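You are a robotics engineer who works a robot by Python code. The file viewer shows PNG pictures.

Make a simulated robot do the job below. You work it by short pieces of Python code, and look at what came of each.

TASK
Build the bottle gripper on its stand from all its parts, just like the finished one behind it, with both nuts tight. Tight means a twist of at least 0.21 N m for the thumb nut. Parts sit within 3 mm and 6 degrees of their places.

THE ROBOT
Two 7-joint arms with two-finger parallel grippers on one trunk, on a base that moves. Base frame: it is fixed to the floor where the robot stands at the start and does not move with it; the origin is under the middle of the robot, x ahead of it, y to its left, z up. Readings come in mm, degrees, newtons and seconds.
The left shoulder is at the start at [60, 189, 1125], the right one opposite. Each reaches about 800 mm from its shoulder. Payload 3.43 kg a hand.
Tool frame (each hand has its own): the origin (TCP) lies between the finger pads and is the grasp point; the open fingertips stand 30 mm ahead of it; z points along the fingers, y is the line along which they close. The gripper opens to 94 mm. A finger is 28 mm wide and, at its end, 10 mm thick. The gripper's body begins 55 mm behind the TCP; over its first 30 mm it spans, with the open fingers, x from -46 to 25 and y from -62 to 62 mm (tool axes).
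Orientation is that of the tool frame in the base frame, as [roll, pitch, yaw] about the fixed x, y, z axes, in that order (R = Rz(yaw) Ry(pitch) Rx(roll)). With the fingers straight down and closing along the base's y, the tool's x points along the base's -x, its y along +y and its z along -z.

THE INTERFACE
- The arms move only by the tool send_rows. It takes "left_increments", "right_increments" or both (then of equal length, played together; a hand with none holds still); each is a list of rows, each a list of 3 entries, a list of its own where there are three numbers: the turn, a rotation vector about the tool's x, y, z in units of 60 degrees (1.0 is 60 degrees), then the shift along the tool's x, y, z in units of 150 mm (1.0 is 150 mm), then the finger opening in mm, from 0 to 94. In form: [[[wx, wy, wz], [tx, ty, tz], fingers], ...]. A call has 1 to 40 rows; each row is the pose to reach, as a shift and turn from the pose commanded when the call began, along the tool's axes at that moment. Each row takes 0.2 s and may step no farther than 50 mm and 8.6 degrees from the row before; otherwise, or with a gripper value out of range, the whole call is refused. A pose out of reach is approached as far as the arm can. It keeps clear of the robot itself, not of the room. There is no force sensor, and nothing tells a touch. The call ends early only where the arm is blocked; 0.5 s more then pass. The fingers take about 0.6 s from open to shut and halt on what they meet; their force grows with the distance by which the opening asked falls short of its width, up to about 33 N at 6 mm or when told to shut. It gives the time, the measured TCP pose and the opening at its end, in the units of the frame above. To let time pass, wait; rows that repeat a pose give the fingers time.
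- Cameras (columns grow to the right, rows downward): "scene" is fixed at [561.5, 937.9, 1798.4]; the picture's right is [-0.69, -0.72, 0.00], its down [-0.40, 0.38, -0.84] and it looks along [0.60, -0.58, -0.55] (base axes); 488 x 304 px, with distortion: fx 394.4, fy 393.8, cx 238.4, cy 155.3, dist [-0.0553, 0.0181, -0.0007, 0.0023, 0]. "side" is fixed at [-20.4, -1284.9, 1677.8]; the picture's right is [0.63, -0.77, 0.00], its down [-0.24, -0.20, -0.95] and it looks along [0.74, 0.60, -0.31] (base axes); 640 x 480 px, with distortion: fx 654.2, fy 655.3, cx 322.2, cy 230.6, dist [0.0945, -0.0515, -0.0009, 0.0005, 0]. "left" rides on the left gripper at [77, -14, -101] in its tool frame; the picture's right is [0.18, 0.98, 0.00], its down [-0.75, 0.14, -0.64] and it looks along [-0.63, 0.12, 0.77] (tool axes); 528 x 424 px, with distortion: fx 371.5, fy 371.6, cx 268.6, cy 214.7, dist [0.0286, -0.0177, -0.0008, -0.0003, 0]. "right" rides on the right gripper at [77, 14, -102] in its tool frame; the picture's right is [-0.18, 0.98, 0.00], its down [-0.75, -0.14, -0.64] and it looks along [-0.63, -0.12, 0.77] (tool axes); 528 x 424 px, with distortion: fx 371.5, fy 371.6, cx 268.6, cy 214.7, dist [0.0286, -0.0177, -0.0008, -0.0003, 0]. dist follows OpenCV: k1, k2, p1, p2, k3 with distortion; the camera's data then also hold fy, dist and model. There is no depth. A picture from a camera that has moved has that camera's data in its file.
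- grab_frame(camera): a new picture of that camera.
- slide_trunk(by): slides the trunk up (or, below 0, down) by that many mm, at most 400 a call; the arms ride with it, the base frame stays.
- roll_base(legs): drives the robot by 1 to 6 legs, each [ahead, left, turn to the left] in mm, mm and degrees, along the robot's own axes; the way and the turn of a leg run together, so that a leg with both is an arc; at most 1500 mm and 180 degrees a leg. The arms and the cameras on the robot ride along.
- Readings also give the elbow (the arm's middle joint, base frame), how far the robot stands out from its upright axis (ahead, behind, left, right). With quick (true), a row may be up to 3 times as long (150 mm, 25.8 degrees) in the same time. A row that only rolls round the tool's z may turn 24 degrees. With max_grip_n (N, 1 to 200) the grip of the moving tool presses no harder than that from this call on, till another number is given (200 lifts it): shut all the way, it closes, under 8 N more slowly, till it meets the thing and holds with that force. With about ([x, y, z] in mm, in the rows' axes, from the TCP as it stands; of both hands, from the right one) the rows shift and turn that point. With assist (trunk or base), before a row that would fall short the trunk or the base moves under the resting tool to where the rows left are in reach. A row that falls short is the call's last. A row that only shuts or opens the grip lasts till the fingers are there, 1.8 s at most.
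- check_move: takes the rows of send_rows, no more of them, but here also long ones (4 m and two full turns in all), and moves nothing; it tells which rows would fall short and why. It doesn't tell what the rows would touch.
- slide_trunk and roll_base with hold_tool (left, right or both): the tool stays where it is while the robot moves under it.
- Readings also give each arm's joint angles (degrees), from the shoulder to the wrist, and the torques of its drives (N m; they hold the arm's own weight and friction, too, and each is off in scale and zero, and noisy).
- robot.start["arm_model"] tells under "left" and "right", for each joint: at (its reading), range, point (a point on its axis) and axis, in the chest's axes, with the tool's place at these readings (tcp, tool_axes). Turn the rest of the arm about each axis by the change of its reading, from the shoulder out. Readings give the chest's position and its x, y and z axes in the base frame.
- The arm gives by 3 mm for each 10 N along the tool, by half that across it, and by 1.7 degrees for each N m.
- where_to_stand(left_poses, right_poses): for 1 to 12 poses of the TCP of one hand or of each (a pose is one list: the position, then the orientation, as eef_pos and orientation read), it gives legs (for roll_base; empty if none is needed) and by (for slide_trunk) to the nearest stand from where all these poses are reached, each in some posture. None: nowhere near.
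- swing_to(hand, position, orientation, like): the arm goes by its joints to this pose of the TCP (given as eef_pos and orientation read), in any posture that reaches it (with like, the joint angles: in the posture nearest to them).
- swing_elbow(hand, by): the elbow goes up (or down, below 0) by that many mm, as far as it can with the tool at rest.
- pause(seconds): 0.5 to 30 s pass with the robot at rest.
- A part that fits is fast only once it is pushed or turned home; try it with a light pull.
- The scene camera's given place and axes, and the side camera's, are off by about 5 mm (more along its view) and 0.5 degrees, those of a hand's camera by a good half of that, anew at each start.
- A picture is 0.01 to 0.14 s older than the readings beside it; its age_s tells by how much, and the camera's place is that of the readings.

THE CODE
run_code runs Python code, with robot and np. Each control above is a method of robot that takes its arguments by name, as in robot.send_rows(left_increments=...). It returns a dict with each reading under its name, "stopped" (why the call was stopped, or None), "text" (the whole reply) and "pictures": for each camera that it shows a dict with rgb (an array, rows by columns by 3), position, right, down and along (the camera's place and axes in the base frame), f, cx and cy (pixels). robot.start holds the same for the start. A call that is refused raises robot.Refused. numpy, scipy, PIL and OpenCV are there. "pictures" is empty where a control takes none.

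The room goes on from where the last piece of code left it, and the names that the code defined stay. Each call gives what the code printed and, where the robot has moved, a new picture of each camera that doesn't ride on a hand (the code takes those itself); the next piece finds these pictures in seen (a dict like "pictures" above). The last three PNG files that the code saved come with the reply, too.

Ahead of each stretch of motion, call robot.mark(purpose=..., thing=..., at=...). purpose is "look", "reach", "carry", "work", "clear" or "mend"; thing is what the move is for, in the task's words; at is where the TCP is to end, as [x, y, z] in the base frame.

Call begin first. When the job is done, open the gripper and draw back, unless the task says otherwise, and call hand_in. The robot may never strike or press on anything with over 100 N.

Request:
begin()

```text
The code runs in /workdir/runs/start0.
t: 0.0
left_eef_pos: [423.6, 115.1, 1036.2]
left_orientation: [-180.0, -0.1, 179.9]
left_gripper_width: 94.3
left_joint angles: [-11.5, 10.8, 21.9, 99.0, 0.0, 48.3, 11.5]
left_joint torques: [-0.05, -9.29, -8.9, -2.33, 0.05, -0.13, -0.02]
left_elbow: [199.0, 158.8, 1396.2]
right_eef_pos: [310.1, -164.5, 1100.2]
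right_orientation: [179.9, 0.0, 180.0]
right_gripper_width: 94.1
right_joint angles: [-5.8, -10.9, 13.2, 123.9, 0.0, 53.7, 5.8]
right_joint torques: [-0.44, -4.59, -5.98, -4.3, 0.01, -0.01, -0.01]
right_elbow: [70.4, -187.7, 1438.2]
trunk travel left (down, up): [-697.0, 293.0]
robot x, y, heading: [-0.8, 1.5, 0.1]
stands out: [471.0, 255.0, 266.0, 261.0]
chest position: [1.6, -0.4, 1124.7]
chest axes: [[1.0, 0.0, -0.0009], [0.0, 1.0, 0.0002], [0.0009, -0.0002, 1.0]]
at 0 s; pictures: scene, side
```

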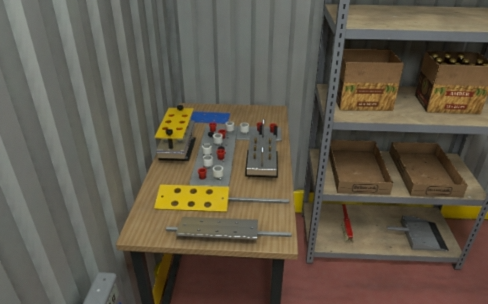

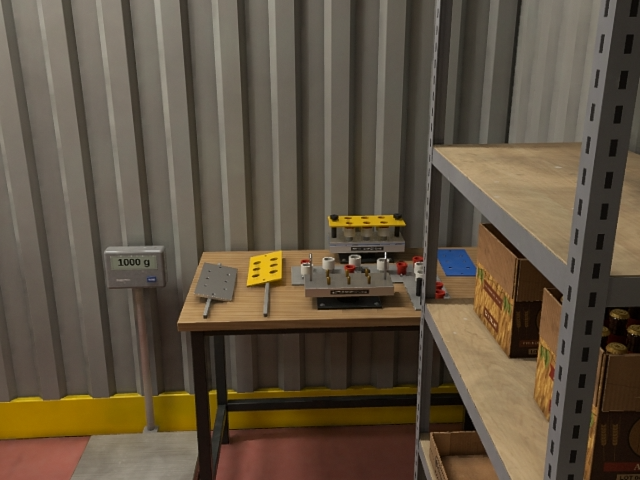

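```python
import numpy as np, cv2, json
from PIL import Image
s=robot.start
for k,v in s.items():
    if k not in('pictures','text'): print(k, v)
print(s['pictures'].keys())
for c,p in s['pictures'].items():
    print(c,{k:v for k,v in p.items() if k!='rgb'})
def save(name,img,box=None,sc=1):
    if box: img=img[box[1]:box[3],box[0]:box[2]]
    im=cv2.resize(img,None,fx=sc,fy=sc,interpolation=cv2.INTER_CUBIC)
    Image.fromarray(im).save(name)
save('a.png',s['pictures']['scene']['rgb'],(110,90,310,260),6)
save('b.png',s['pictures']['side']['rgb'],(170,190,490,340),4)
```

```text
stopped None
t 0.0
left_eef_pos [423.6, 115.1, 1036.2]
left_orientation [-180.0, -0.1, 179.9]
left_gripper_width 94.3
left_joint angles [-11.5, 10.8, 21.9, 99.0, 0.0, 48.3, 11.5]
left_joint torques [-0.05, -9.29, -8.9, -2.33, 0.05, -0.13, -0.02]
left_elbow [199.0, 158.8, 1396.2]
right_eef_pos [310.1, -164.5, 1100.2]
right_orientation [179.9, 0.0, 180.0]
right_gripper_width 94.1
right_joint angles [-5.8, -10.9, 13.2, 123.9, 0.0, 53.7, 5.8]
right_joint torques [-0.44, -4.59, -5.98, -4.3, 0.01, -0.01, -0.01]
right_elbow [70.4, -187.7, 1438.2]
trunk travel left (down, up) [-697.0, 293.0]
robot x, y, heading [-0.8, 1.5, 0.1]
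stands out [471.0, 255.0, 266.0, 261.0]
chest position [1.6, -0.4, 1124.7]
chest axes [[1.0, 0.0, -0.0009], [0.0, 1.0, 0.0002], [0.0009, -0.0002, 1.0]]
arm_model {'left': {'at': [-11.53, 10.77, 21.91, 98.97, -0.01, 48.34, 11.53], 'range': [[-129.0, 129.0], [-18.0, 155.0], [-26.0, 95.0], [2.0, 147.0], [-164.0, 164.0], [-115.0, 55.0], [-172.0, 172.0]], 'point': [[59.1, 189.0, -99.6], [59.0, 189.0, 0.4], [87.9, 183.1, 156.4], [200.4, 160.2, 271.4], [286.4, 142.6, 239.9], [421.2, 115.1, 117.7], [421.2, 115.1, 47.7]], 'axis': [[-0.0009, 0.0002, 1.0], [0.1998, 0.9798, 0.0], [0.1998, 0.9798, 0.0], [0.1998, 0.9798, 0.0], [-0.7327, 0.1494, 0.664], [0.1999, 0.9798, 0.0001], [-0.0009, 0.0001, 1.0]], 'slides': [False, False, False, False, False, False, False], 'tcp': [421.3, 115.1, -87.3], 'tool_axes': [[-1.0, 0.0, -0.0009], [0.0, 1.0, -0.0001], [0.0009, -0.0001, -1.0]]}, 'right': {'at': [-5.82, -10.87, 13.22, 123.93, -0.01, 53.73, 5.82], 'range': [[-129.0, 129.0], [-18.0, 155.0], [-26.0, 95.0], [2.0, 147.0], [-164.0, 164.0], [-115.0, 55.0], [-172.0, 172.0]], 'point': [[59.1, -188.7, -99.5], [59.0, -188.7, 0.5], [29.0, -191.7, 156.4], [69.8, -187.5, 313.6], [159.7, -178.3, 290.5], [307.3, -163.3, 181.8], [307.4, -163.3, 111.8]], 'axis': [[0.0009, -0.0002, -1.0], [-0.1013, 0.9949, -0.0002], [-0.1013, 0.9949, -0.0002], [-0.1013, 0.9949, -0.0002], [0.8026, 0.0816, -0.5909], [-0.1014, 0.9948, -0.0003], [0.001, -0.0002, -1.0]], 'slides': [False, False, False, False, False, False, False], 'tcp': [307.5, -163.4, -23.2], 'tool_axes': [[-1.0, 0.0, -0.001], [0.0, 1.0, -0.0002], [0.001, -0.0002, -1.0]]}}
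dict_keys(['scene', 'right', 'left', 'side'])
scene {'position': array([ 561.5,  937.9, 1798.4]), 'right': array([-0.6909, -0.7229,  0.    ]), 'down': array([-0.397 ,  0.3794, -0.8357]), 'along': array([ 0.6042, -0.5774, -0.5491]), 'f': 394.4, 'cx': 238.4, 'cy': 155.3, 'fy': 393.8, 'dist': array([-0.0553,  0.0181, -0.0007,  0.0023,  0.    ]), 'model': 'radial', 'age_s': 0.122}
right {'position': array([ 233.5, -150.1, 1202.9]), 'right': array([1.834e-01, 9.830e-01, 3.000e-04]), 'down': array([ 0.755 , -0.1411,  0.6403]), 'along': array([ 0.6295, -0.1171, -0.7682]), 'f': 371.5, 'cx': 268.6, 'cy': 214.7, 'fy': 371.6, 'dist': array([ 0.0286, -0.0177, -0.0008, -0.0003,  0.    ]), 'model': 'radial', 'age_s': 0.036}
left {'position': array([ 346.1,  101.4, 1137.9]), 'right': array([-0.1833,  0.983 ,  0.0012]), 'down': array([0.7549, 0.14  , 0.6408]), 'along': array([ 0.6297,  0.1184, -0.7677]), 'f': 371.5, 'cx': 268.6, 'cy': 214.7, 'fy': 371.6, 'dist': array([ 0.0286, -0.0177, -0.0008, -0.0003,  0.    ]), 'model': 'radial', 'age_s': 0.043}
side {'position': array([  -20.4, -1284.9,  1677.8]), 'right': array([ 0.6329, -0.7742,  0.    ]), 'down': array([-0.2404, -0.1965, -0.9506]), 'along': array([ 0.736 ,  0.6016, -0.3105]), 'f': 654.2, 'cx': 322.2, 'cy': 230.6, 'fy': 655.3, 'dist': array([ 0.0945, -0.0515, -0.0009,  0.0005,  0.    ]), 'model': 'radial', 'age_s': 0.08}
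at 0 s; pictures: a.png, b.png
```

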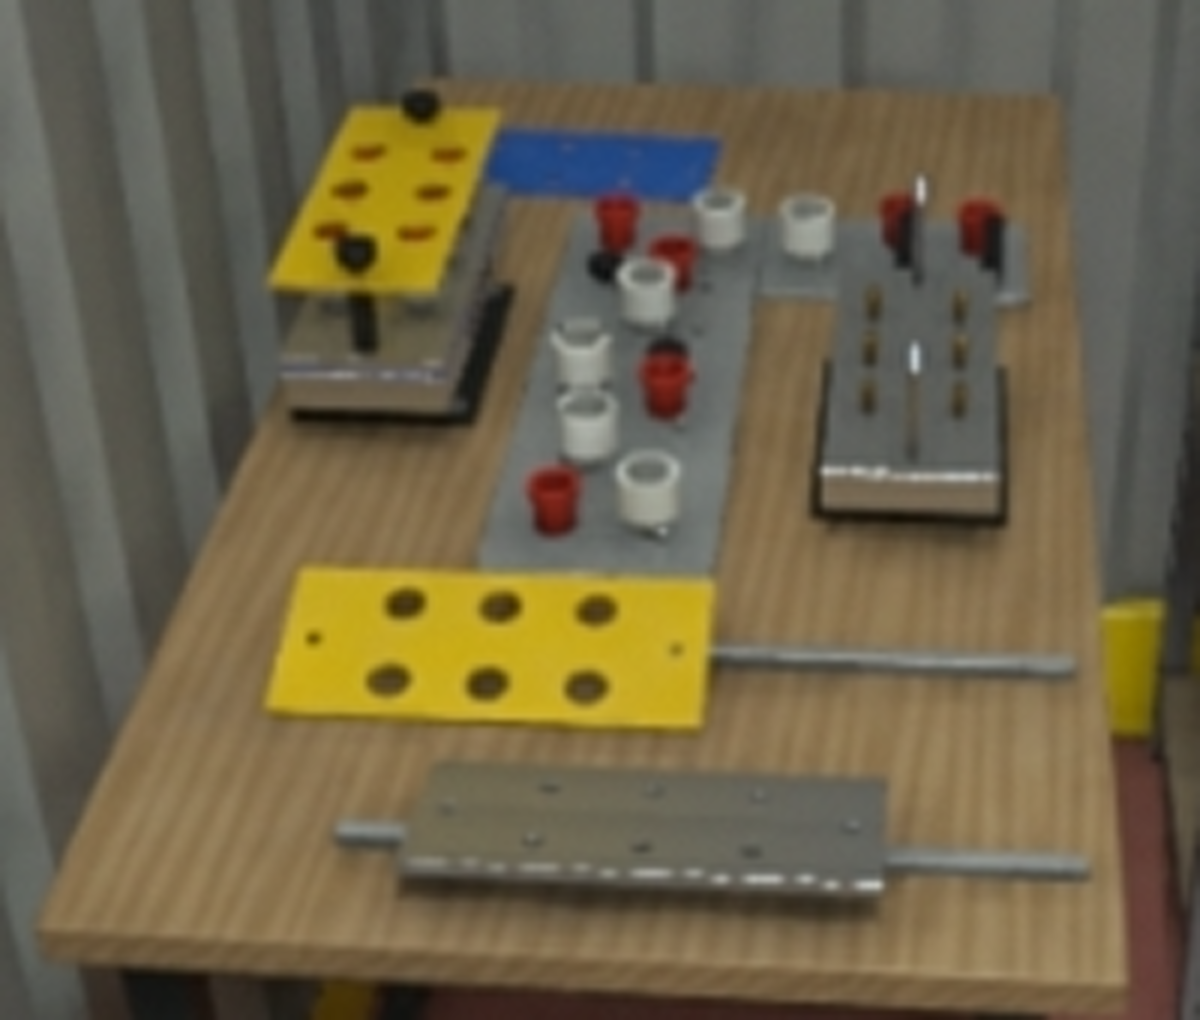

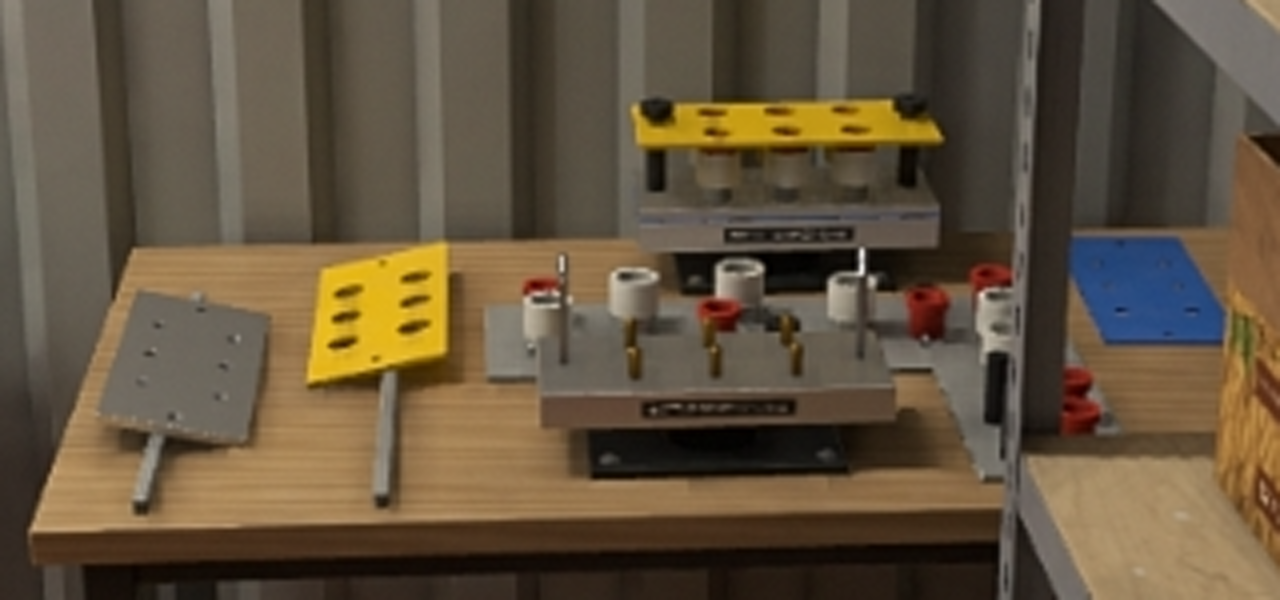

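```python
def K(p): return np.array([[p['f'],0,p['cx']],[0,p['fy'],p['cy']],[0,0,1.]])
def Rc(p): return np.array([p['right'],p['down'],p['along']],float)
def ray(p,u,v):
    n=cv2.undistortPoints(np.array([[[u,v]]],float),K(p),np.array(p['dist'],float))[0,0]
    d=Rc(p).T@np.array([n[0],n[1],1.]); return np.array(p['position'],float),d/np.linalg.norm(d)
def onz(p,u,v,z):
    o,d=ray(p,u,v); return o+d*(z-o[2])/d[2]
def proj(p,X):
    X=np.atleast_2d(np.array(X,float)); Y=(X-p['position'])@Rc(p).T
    return cv2.projectPoints(Y,np.zeros(3),np.zeros(3),K(p),np.array(p['dist'],float))[0][:,0]
def tri(*obs):
    A=np.zeros((3,3));b=np.zeros(3);rs=[]
    for p,u,v in obs:
        o,d=ray(p,u,v);M=np.eye(3)-np.outer(d,d);A+=M;b+=M@o;rs.append((o,M))
    X=np.linalg.solve(A,b); return X,[round(float(np.linalg.norm(M@(X-o))),1) for o,M in rs]
np.set_printoptions(precision=1,suppress=True,linewidth=150)
sc,sd=s['pictures']['scene'],s['pictures']['side']
def S(x,y): return (sc,110+(x+.5)/6-.5,90+(y+.5)/6-.5)
def D(x,y): return (sd,170+(x+.5)/4-.5,190+(y+.5)/4-.5)
for n,a,b in [('table near corner',(1125,985),(32,535)),('table far corner',(40,932),(133,249)),('rodL top',(914,345),(563,255)),('rodR top',(921,178),(862,249)),('nutL',(355,250),(656,108)),('nutR',(421,104),(909,104)),('bar end yellow',(1072,665),(382,497)),('bar end grey',(1085,868),(142,505)),('yellow c1',(714,578),(447,357)),('yellow c2',(703,727),(307,384)),('yellow c3',(268,711),(321,268)),('yellow c4',(301,568),(447,242)),('grey c1',(886,779),(248,441)),('grey c2',(883,885),(99,417))]:
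    print(n,tri(S(*a),D(*b)))
save('a.png',s['pictures']['left']['rgb'],None,1.5)
save('b.png',s['pictures']['right']['rgb'],None,1.5)
save('c.png',s['pictures']['scene']['rgb'],None,2.5)
```

```text
table near corner (array([1082.6,  170.4,  809.5]), [1.8, 1.8])
table far corner (array([1536.2,  585.3,  809.7]), [1.4, 1.4])
rodL top (array([1447.8,  -37. ,  973.6]), [0.0, 0.0])
rodR top (array([1605.7, -211. ,  973.3]), [0.9, 0.9])
nutL (array([1807. ,  154.1,  972.6]), [0.1, 0.1])
nutR (array([1965.4,  -20.5,  971.5]), [1.3, 1.3])
bar end yellow (array([1272.2,   -6.3,  823. ]), [1.7, 1.7])
bar end grey (array([1150.2,  126. ,  821.4]), [1.1, 1.1])
yellow c1 (array([1477.5,  114.9,  841.5]), [3.0, 3.0])
yellow c2 (array([1395.3,  200.8,  819.1]), [0.9, 0.9])
yellow c3 (array([1596.3,  388.4,  819.6]), [0.7, 0.7])
yellow c4 (array([1679.5,  303.7,  841.7]), [0.5, 0.5])
grey c1 (array([1283.5,  153.1,  819.6]), [1.0, 1.0])
grey c2 (array([1205.1,  237.3,  844.4]), [1.7, 1.7])
at 0 s; pictures: a.png, b.png, c.png
```

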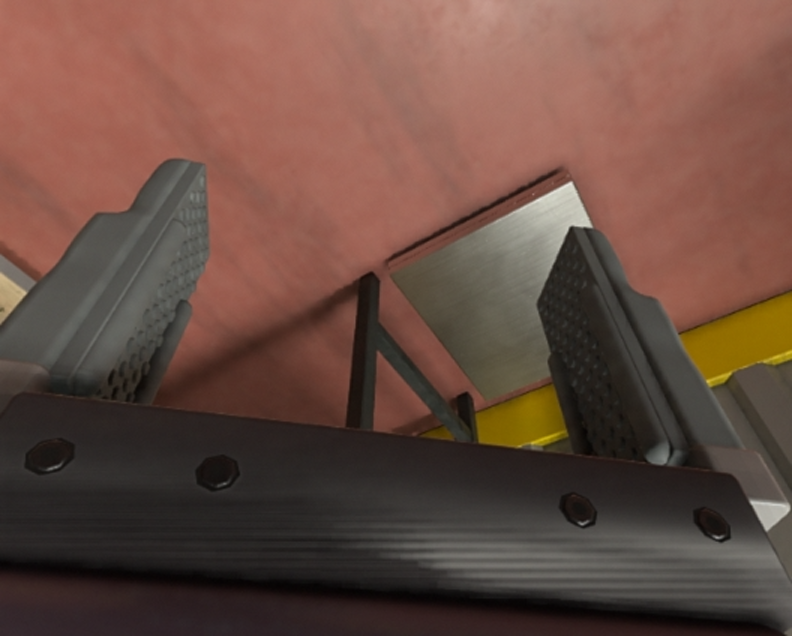

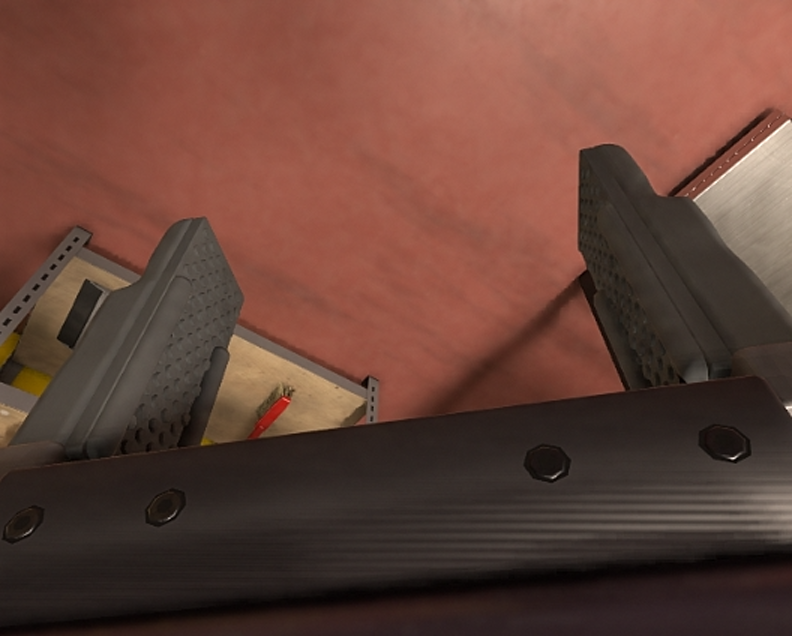

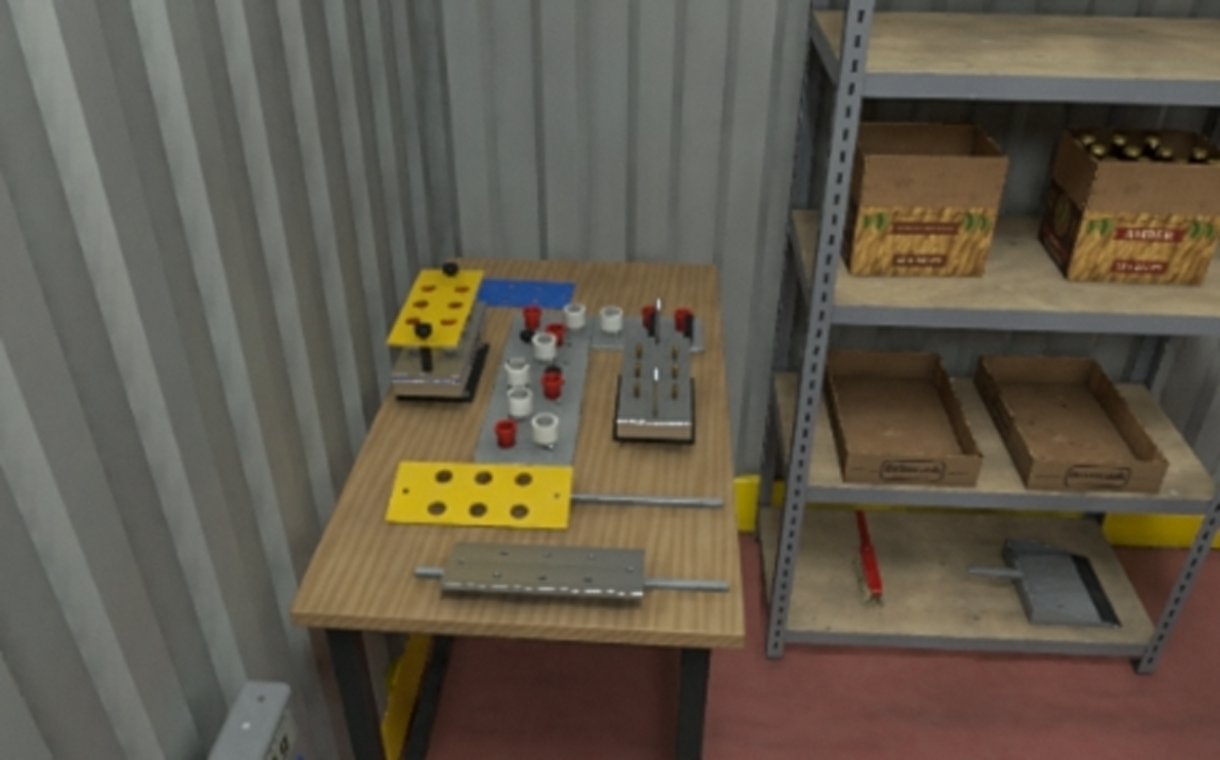

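```python
import time
from scipy.spatial.transform import Rotation as Rot
TH=42.3
RT=Rot.from_euler('z',TH,degrees=True).as_matrix()
O=np.array([1526.7,-124.0,0])
def toT(X): return (np.array(X,float)-O)@RT
def toB(X): return np.array(X,float)@RT.T+O
for n,a,b in [('table near corner',(1125,985),(32,535)),('table far corner',(40,932),(133,249)),('rodL top',(914,345),(563,255)),('rodR top',(921,178),(862,249)),('nutL',(355,250),(656,108)),('nutR',(421,104),(909,104)),('bar end yellow',(1072,665),(382,497)),('bar end grey',(1085,868),(142,505)),('yellow c1',(714,578),(447,357)),('yellow c2',(703,727),(307,384)),('yellow c3',(268,711),(321,268)),('yellow c4',(301,568),(447,242)),('grey c1',(886,779),(248,441)),('grey c2',(883,885),(99,417)),('grey c3',(402,877),(138,291)),('grey c4',(440,763),(269,315)),
  ('blue c',(722,140),(1222,341)),('blue c',(692,198),(1105,341)),('blk c',(821,468),(541,393)),('blk c',(999,474),(541,393))]:
    X,e=tri(S(*a),D(*b));print(n,toT(X),e)
print('table right corners',toT(onz(*S(1057,96),810)),toT(onz(*S(420,80),810)))
print('shelf feet',toT(onz(sc,774/2.5,657/2.5,0)),toT(onz(sc,1146/2.5,671/2.5,0)))
print('robot',toT([0,0,0]))
print('scale', toT(onz(sd,198,432,30)),toT(onz(sd,88,436,30)))
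for n,(x,y) in dict(r1=(555,480),w1=(648,465),w2=(588,403),r2=(665,365),w3=(582,332),w4=(646,271),r3=(675,245),r4=(617,205),w5=(719,199),w6=(807,208),r5=(900,203),r6=(980,210)).items():
    print(n,toT(onz(*S(x,y),865)))
print(robot.start['text'][:3000])
print([m for m in dir(robot) if not m.startswith('_')])
```

```text
table near corner [-130.4  516.7  809.5] [1.8, 1.8]
table far corner [484.4 518.2 809.7] [1.4, 1.4]
rodL top [  0.2 117.5 973.6] [0.0, 0.0]
rodR top [  -0.1 -117.6  973.3] [0.9, 0.9]
nutL [394.5  17.  972.6] [0.1, 0.1]
nutR [ 394.1 -218.7  971.5] [1.3, 1.3]
bar end yellow [-109.   258.3  823. ] [1.7, 1.7]
bar end grey [-110.2  438.3  821.4] [1.1, 1.1]
yellow c1 [124.4 209.8 841.5] [3.0, 3.0]
yellow c2 [121.4 328.6 819.1] [0.9, 0.9]
yellow c3 [396.3 332.1 819.6] [0.7, 0.7]
yellow c4 [400.8 213.5 841.7] [0.5, 0.5]
grey c1 [  6.6 368.6 819.6] [1.0, 1.0]
grey c2 [  5.2 483.7 844.4] [1.7, 1.7]
grey c3 [278.  488.7 842.6] [3.3, 3.3]
grey c4 [279.  372.1 819.5] [0.2, 0.2]
blue c [ 179.4 -464.4  818.6] [1.2, 1.2]
blue c [ 197.1 -366.1  812.6] [0.5, 0.5]
blk c [ 53.8 123.7 852.9] [20.2, 20.2]
blk c [-60.3 136.3 884.4] [1.5, 1.5]
table right corners [-125.5 -595.8  810. ] [ 481.  -589.2  810. ]
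shelf feet [-306.5 -172.7    0. ] [-1173.5  -180.6     0. ]
robot [-1045.7  1119.2     0. ]
scale [450.7 573.6  30. ] [ 455.9 1018.5   30. ]
r1 [240.6 134.4 865. ]
w1 [179.3 112.2 865. ]
w2 [230.9  38.4 865. ]
r2 [181.4 -15.7 865. ]
w3 [248.4 -57.1 865. ]
w4 [ 211.  -150.4  865. ]
r3 [ 192.6 -192.7  865. ]
r4 [ 247.  -255.3  865. ]
w5 [ 164.5 -271.2  865. ]
w6 [  91.5 -260.8  865. ]
r5 [  15.9 -274.6  865. ]
r6 [ -49.4 -267.3  865. ]
t: 0.0
left_eef_pos: [423.6, 115.1, 1036.2]
left_orientation: [-180.0, -0.1, 179.9]
left_gripper_width: 94.3
left_joint angles: [-11.5, 10.8, 21.9, 99.0, 0.0, 48.3, 11.5]
left_joint torques: [-0.05, -9.29, -8.9, -2.33, 0.05, -0.13, -0.02]
left_elbow: [199.0, 158.8, 1396.2]
right_eef_pos: [310.1, -164.5, 1100.2]
right_orientation: [179.9, 0.0, 180.0]
right_gripper_width: 94.1
right_joint angles: [-5.8, -10.9, 13.2, 123.9, 0.0, 53.7, 5.8]
right_joint torques: [-0.44, -4.59, -5.98, -4.3, 0.01, -0.01, -0.01]
right_elbow: [70.4, -187.7, 1438.2]
trunk travel left (down, up): [-697.0, 293.0]
robot x, y, heading: [-0.8, 1.5, 0.1]
stands out: [471.0, 255.0, 266.0, 261.0]
chest position: [1.6, -0.4, 1124.7]
chest axes: [[1.0, 0.0, -0.0009], [0.0, 1.0, 0.0002], [0.0009, -0.0002, 1.0]]
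['Refused', 'start']
at 0 s; pictures: none, as the robot has not moved
```

```python
def grab(c):
    r=robot.grab_frame(camera=c); return r['pictures'][c]
fs=[grab('side') for i in range(8)]
print([np.abs(f['rgb'].astype(float)-fs[0]['rgb']).mean() for f in fs])
sdm=np.mean([f['rgb'].astype(float) for f in fs],0).astype(np.uint8)
fs=[grab('scene') for i in range(8)]
scm=np.mean([f['rgb'].astype(float) for f in fs],0).astype(np.uint8)
def save(name,img,box=None,sc=1,gamma=1):
    if box: img=img[max(box[1],0):box[3],max(box[0],0):box[2]]
    im=cv2.resize(img,None,fx=sc,fy=sc,interpolation=cv2.INTER_CUBIC)
    if gamma!=1: im=(255*(im/255.)**gamma).astype(np.uint8)
    Image.fromarray(im).save(name)
save('a.png',sdm,(315,205,485,315),8,0.8)
save('b.png',scm,(150,98,290,185),10,0.8)
save('c.png',sdm,(90,220,500,480),3,0.7)
```

```text
[np.float64(0.0), np.float64(0.7980164930555556), np.float64(0.7979177517361111), np.float64(0.79703125), np.float64(0.7975466579861111), np.float64(0.7968294270833334), np.float64(0.7988552517361112), np.float64(0.7977864583333333)]
at 0 s; pictures: a.png, b.png, c.png
```

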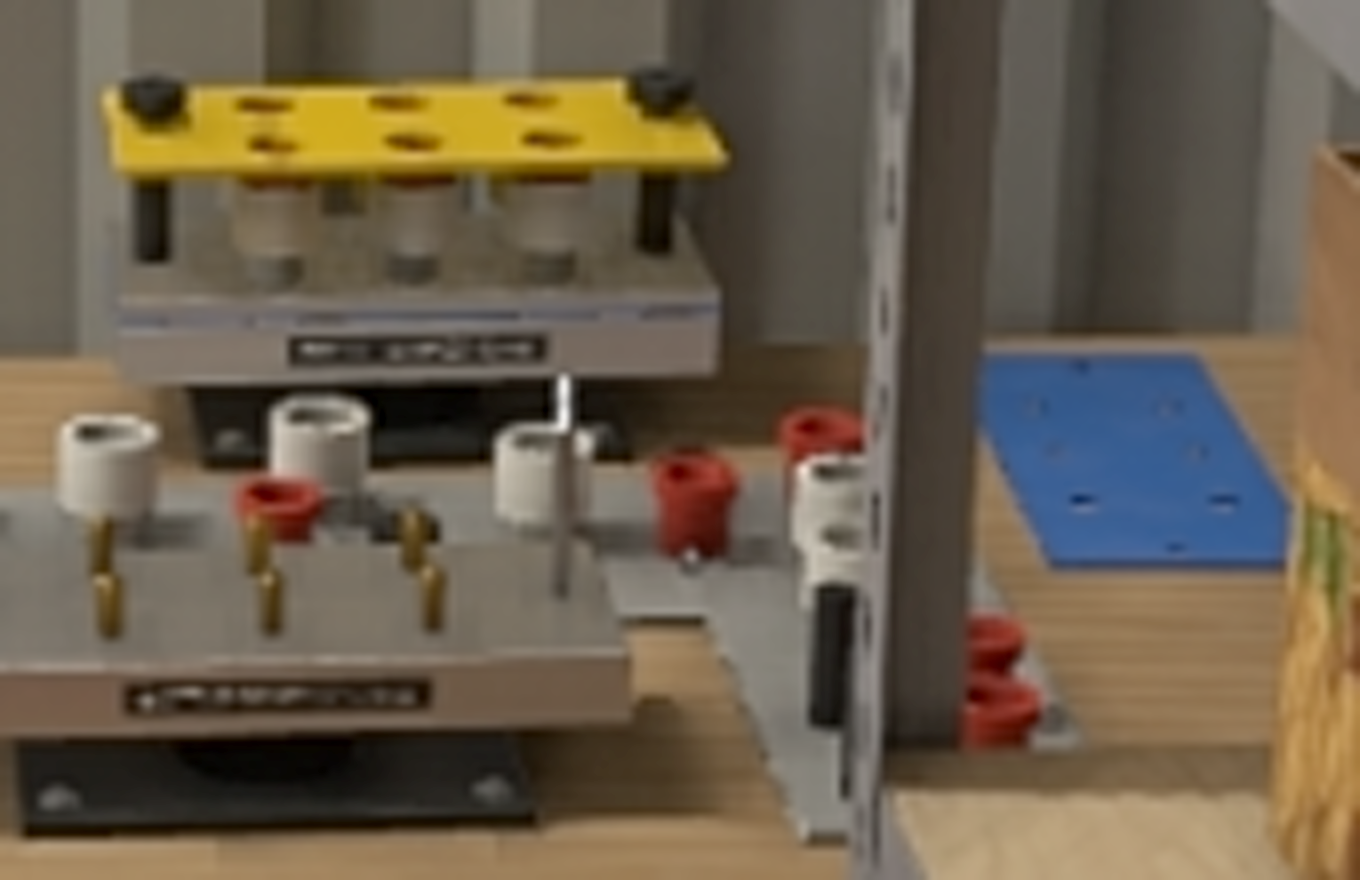

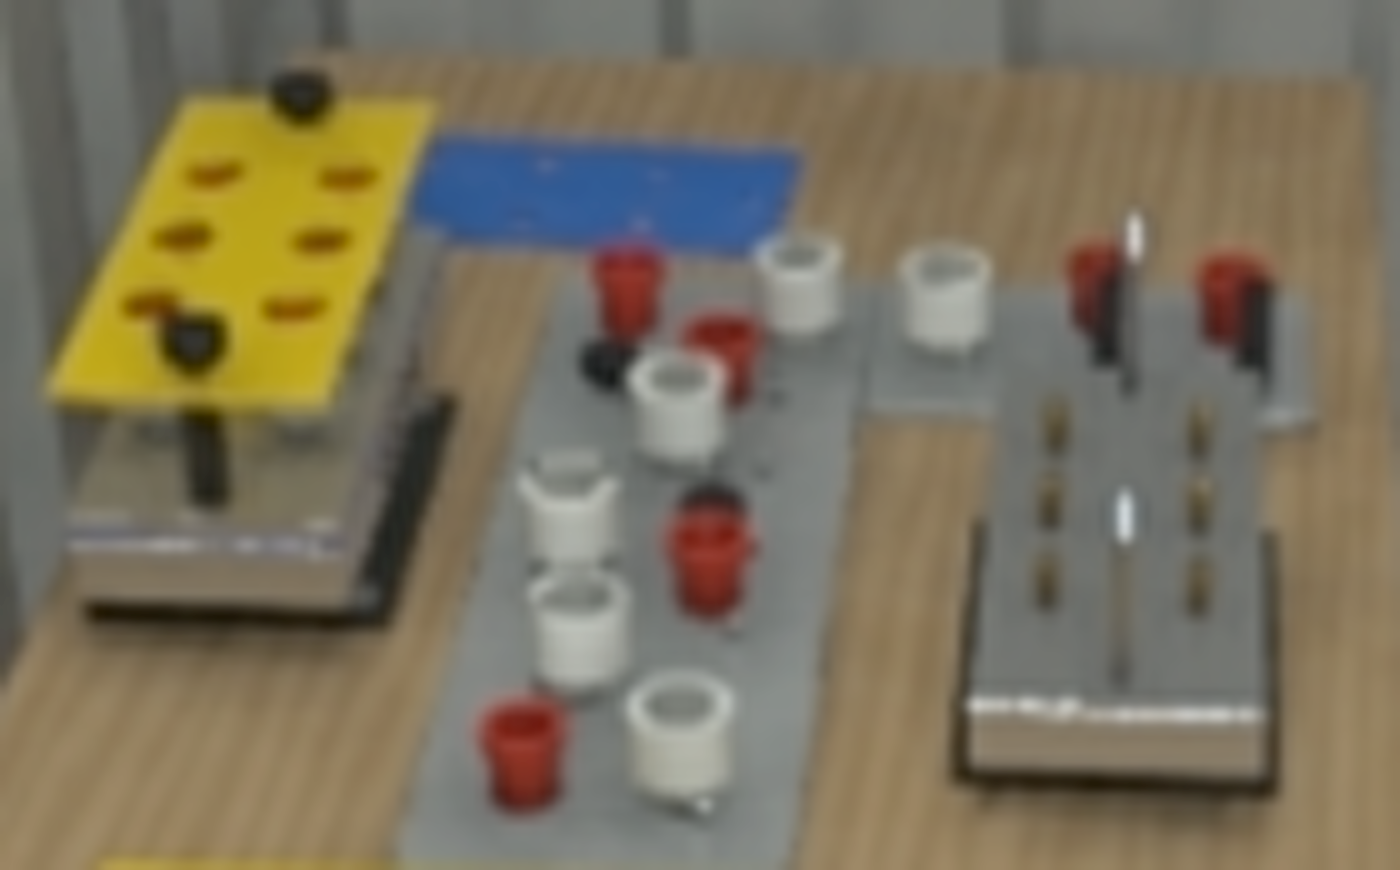

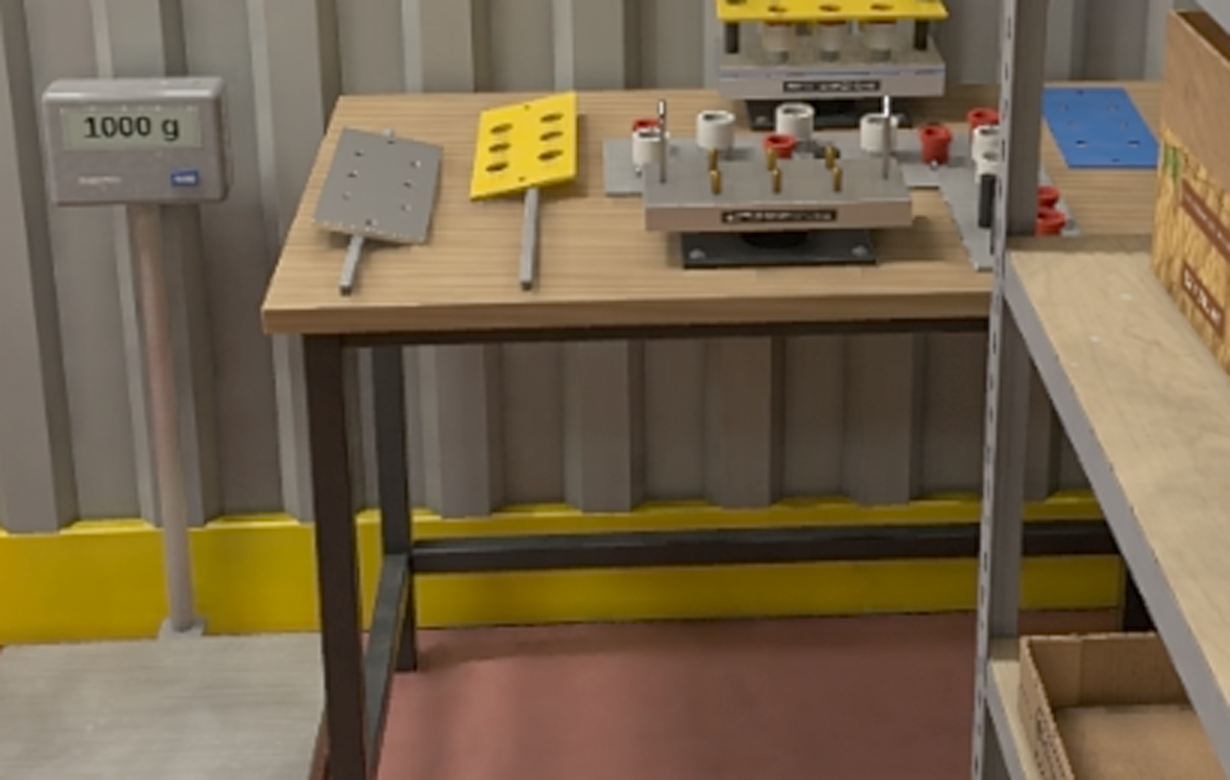

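```python
def D2(x,y): return (sd,315+(x+.5)/8-.5,205+(y+.5)/8-.5)
def S2(x,y): return (sc,150+(x+.5)/10-.5,98+(y+.5)/10-.5)
for n,a in dict(nl=(1050,567),fr=(1197,355),fl=(983,353),h0=(1176,547),h1=(1080,500),h2=(1222,500),h3=(1055,450),h4=(1197,450),h5=(1035,405),h6=(1170,405),h7=(1080,367)).items():
    print(n,toT(onz(*D2(*a),812)))
for n,a in dict(nr=(805,152),nl=(775,253),e=(440,135),h0=(750,205),h2=(658,175),h1=(641,222),h4=(548,165),h3=(522,215)).items():
    print('s',n,toT(onz(*S2(*a),812)))
print('tri h0',toT(tri(S2(750,205),D2(1176,547))[0]),toT(tri(S2(641,222),D2(1080,500))[0]),toT(tri(S2(658,175),D2(1222,500))[0]))
print('nipples')
for a,b in [((1046,558),(258,513)),((1049,480),(413,510)),((1197,560),(107,573)),((1198,482),(270,568)),((1198,405),(430,565)),((1046,558),(100,518)),((1049,480),(258,513)),((1053,402),(413,510))]:
    X,e=tri(S2(*a),D2(*b));print(toT(X),e)
# shelf post: vertical line -> intersect planes
def hor(p,u,v):
    o,d=ray(p,u,v);return o[:2],d[:2]
def inter(a,b):
    t=np.linalg.solve(np.c_[a[1],-b[1]],b[0]-a[0]);return toT([*(a[0]+t[0]*a[1]),0])
print(inter(hor(sc,822/2.5,200/2.5),hor(sd,424,250)),inter(hor(sc,842/2.5,200/2.5),hor(sd,424,250)))
print('shelf boards',toT(tri((sc,862/2.5,75/2.5),(sd,432,147))[0]),toT(tri((sc,832/2.5,307/2.5),(sd,425,305))[0]))
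print(toT(sc['position']),toT(sd['position']))
save('a.png',scm,(290,0,400,304),4,0.8)
save('b.png',sdm,(380,0,640,480),2.5,0.8)
```

```text
nl [ 192.3 -364.6  812. ]
fr [ 461.4 -499.9  812. ]
fl [ 469.6 -396.7  812. ]
h0 [ 213.  -425.5  812. ]
h1 [ 271.6 -396.9  812. ]
h2 [ 268.6 -460.8  812. ]
h3 [ 335.4 -400.5  812. ]
h4 [ 332.2 -466.   812. ]
h5 [ 395.6 -405.1  812. ]
h6 [ 392.4 -468.9  812. ]
h7 [ 447.2 -439.1  812. ]
s nr [ 180.5 -481.7  812. ]
s nl [ 186.  -366.1  812. ]
s e [ 382.9 -488.6  812. ]
s h0 [ 204.3 -418.3  812. ]
s h2 [ 257.3 -449.3  812. ]
s h1 [ 259.9 -395.3  812. ]
s h4 [ 318.4 -457.   812. ]
s h3 [ 324.  -398.9  812. ]
tri h0 [ 205.2 -422.3  812.7] [ 259.9 -393.2  815. ] [ 258.9 -456.6  812.3]
nipples
[ 36.8   7.1 890.2] [16.6, 16.6]
[ 37.6 -56.2 890. ] [16.3, 16.3]
[-31.3  63.8 909. ] [0.7, 0.7]
[-31.2   0.5 908.8] [0.3, 0.3]
[-31.  -62.5 909.1] [0.1, 0.1]
[ 31.2  62.9 907.1] [0.3, 0.3]
[ 32.4  -0.4 906.7] [0.5, 0.5]
[ 32.7 -63.5 907.3] [0.2, 0.2]
[-276.  -180.1    0. ] [-308.6 -172.9    0. ]
shelf boards [-312.4 -177.4 1361.4] [-319.  -180.   934.7]
[   0.8 1435.  1798.4] [-1925.6   182.6  1677.8]
at 0 s; pictures: a.png, b.png
```

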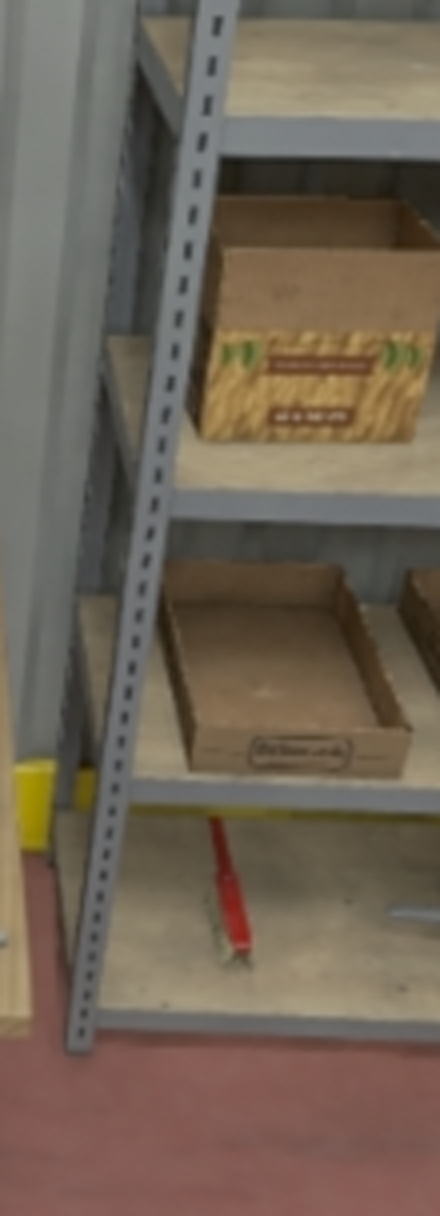

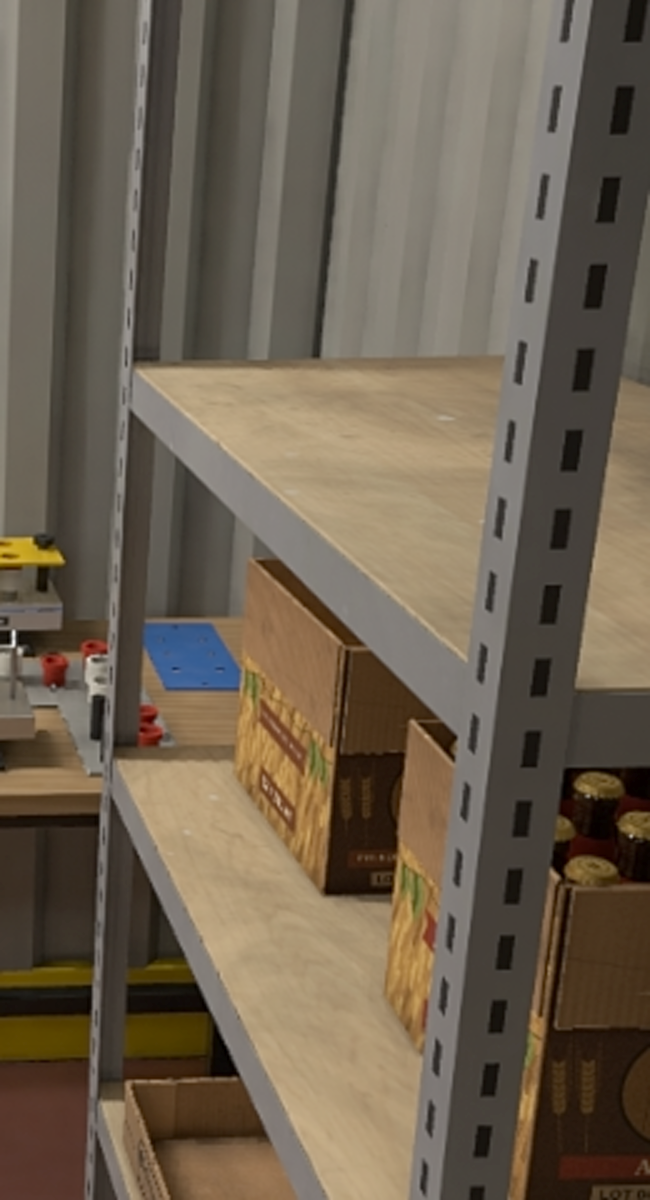

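```python
last=robot.start
def show(r,keys=('t','stopped','robot x, y, heading','stands out','chest position','trunk travel left (down, up)')):
    global last
    last=r
    for k in keys: print(k,r.get(k),end='; ')
    print()
    for h in('left','right'):
        print(h,'T',toT(r[h+'_eef_pos']),r[h+'_orientation'],'w',r[h+'_gripper_width'],'q',r[h+'_joint angles'])
robot.mark(purpose="reach",thing="bottle gripper stand on the table",at=toB([-140,-35,1100]).tolist())
r=robot.roll_base(legs=[[330,-330,42.2]])
show(r)
x,y,hd=r['robot x, y, heading']
print(toT([x,y,0]))
```

```text
t 3.2; stopped None; robot x, y, heading [415.4, -182.1, 41.8]; stands out [472.0, 249.0, 266.0, 263.0]; chest position [417.8, -179.9, 1124.2]; trunk travel left (down, up) [-697.0, 293.0]; 
left T [-435.   814.1 1036.1] [-180.0, -0.2, -138.2] w 94.3 q [-11.5, 10.8, 21.9, 99.0, 0.0, 48.4, 11.5]
right T [-551.2  537.5 1100.5] [-180.0, -0.3, -138.2] w 94.1 q [-5.8, -10.8, 13.2, 123.9, 0.0, 53.8, 5.8]
[-861.1  704.9    0. ]
at 3 s; pictures: scene, side
```

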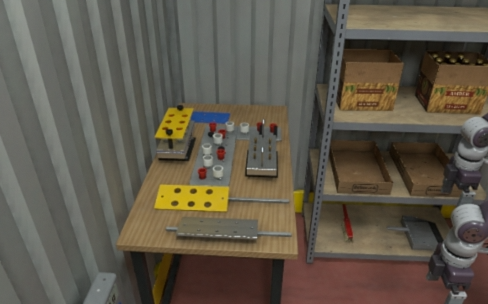

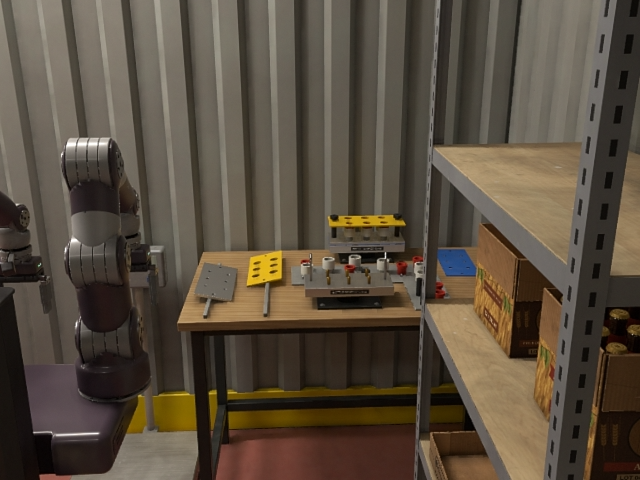

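```python
def base_to(xT,yT,hT=0,**kw):
    x,y,hd=last['robot x, y, heading']
    d=toB([xT,yT,0])[:2]-[x,y]; th=np.radians(TH+hT-hd)
    c,s_=np.cos(np.radians(hd)),np.sin(np.radians(hd))
    loc=np.array([c*d[0]+s_*d[1],-s_*d[0]+c*d[1]])
    if abs(th)>1e-4:
        V=np.array([[np.sin(th),-(1-np.cos(th))],[1-np.cos(th),np.sin(th)]])/th
        loc=np.linalg.solve(V,loc)
    r=robot.roll_base(legs=[[float(loc[0]),float(loc[1]),float(np.degrees(th))]],**kw)
    show(r); print('base T',toT([*r['robot x, y, heading'][:2],0])); return r
sd1=seen['side']
r=base_to(-450,140)
pL0=grab('left');pR0=grab('right')
save('a.png',pL0['rgb'][::-1,::-1],None,2);save('b.png',pR0['rgb'][::-1,::-1],None,2)
save('c.png',grab('scene')['rgb'],None,2.5)
```

```text
t 7.4; stopped None; robot x, y, heading [1108.8, -314.1, 42.1]; stands out [471.0, 257.0, 266.0, 267.0]; chest position [1107.1, -316.0, 1124.2]; trunk travel left (down, up) [-697.0, 293.0]; 
left T [ -15.4  254.8 1036.1] [180.0, -0.1, -137.8] w 94.3 q [-11.5, 10.8, 21.9, 99.0, 0.0, 48.4, 11.5]
right T [-130.5  -23.5 1099.1] [-179.9, -0.1, -137.8] w 94.1 q [-5.8, -10.8, 13.2, 123.9, 0.0, 53.8, 5.8]
base T [-437.   140.6    0. ]
at 7 s; pictures: scene, side, a.png, b.png, c.png
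```

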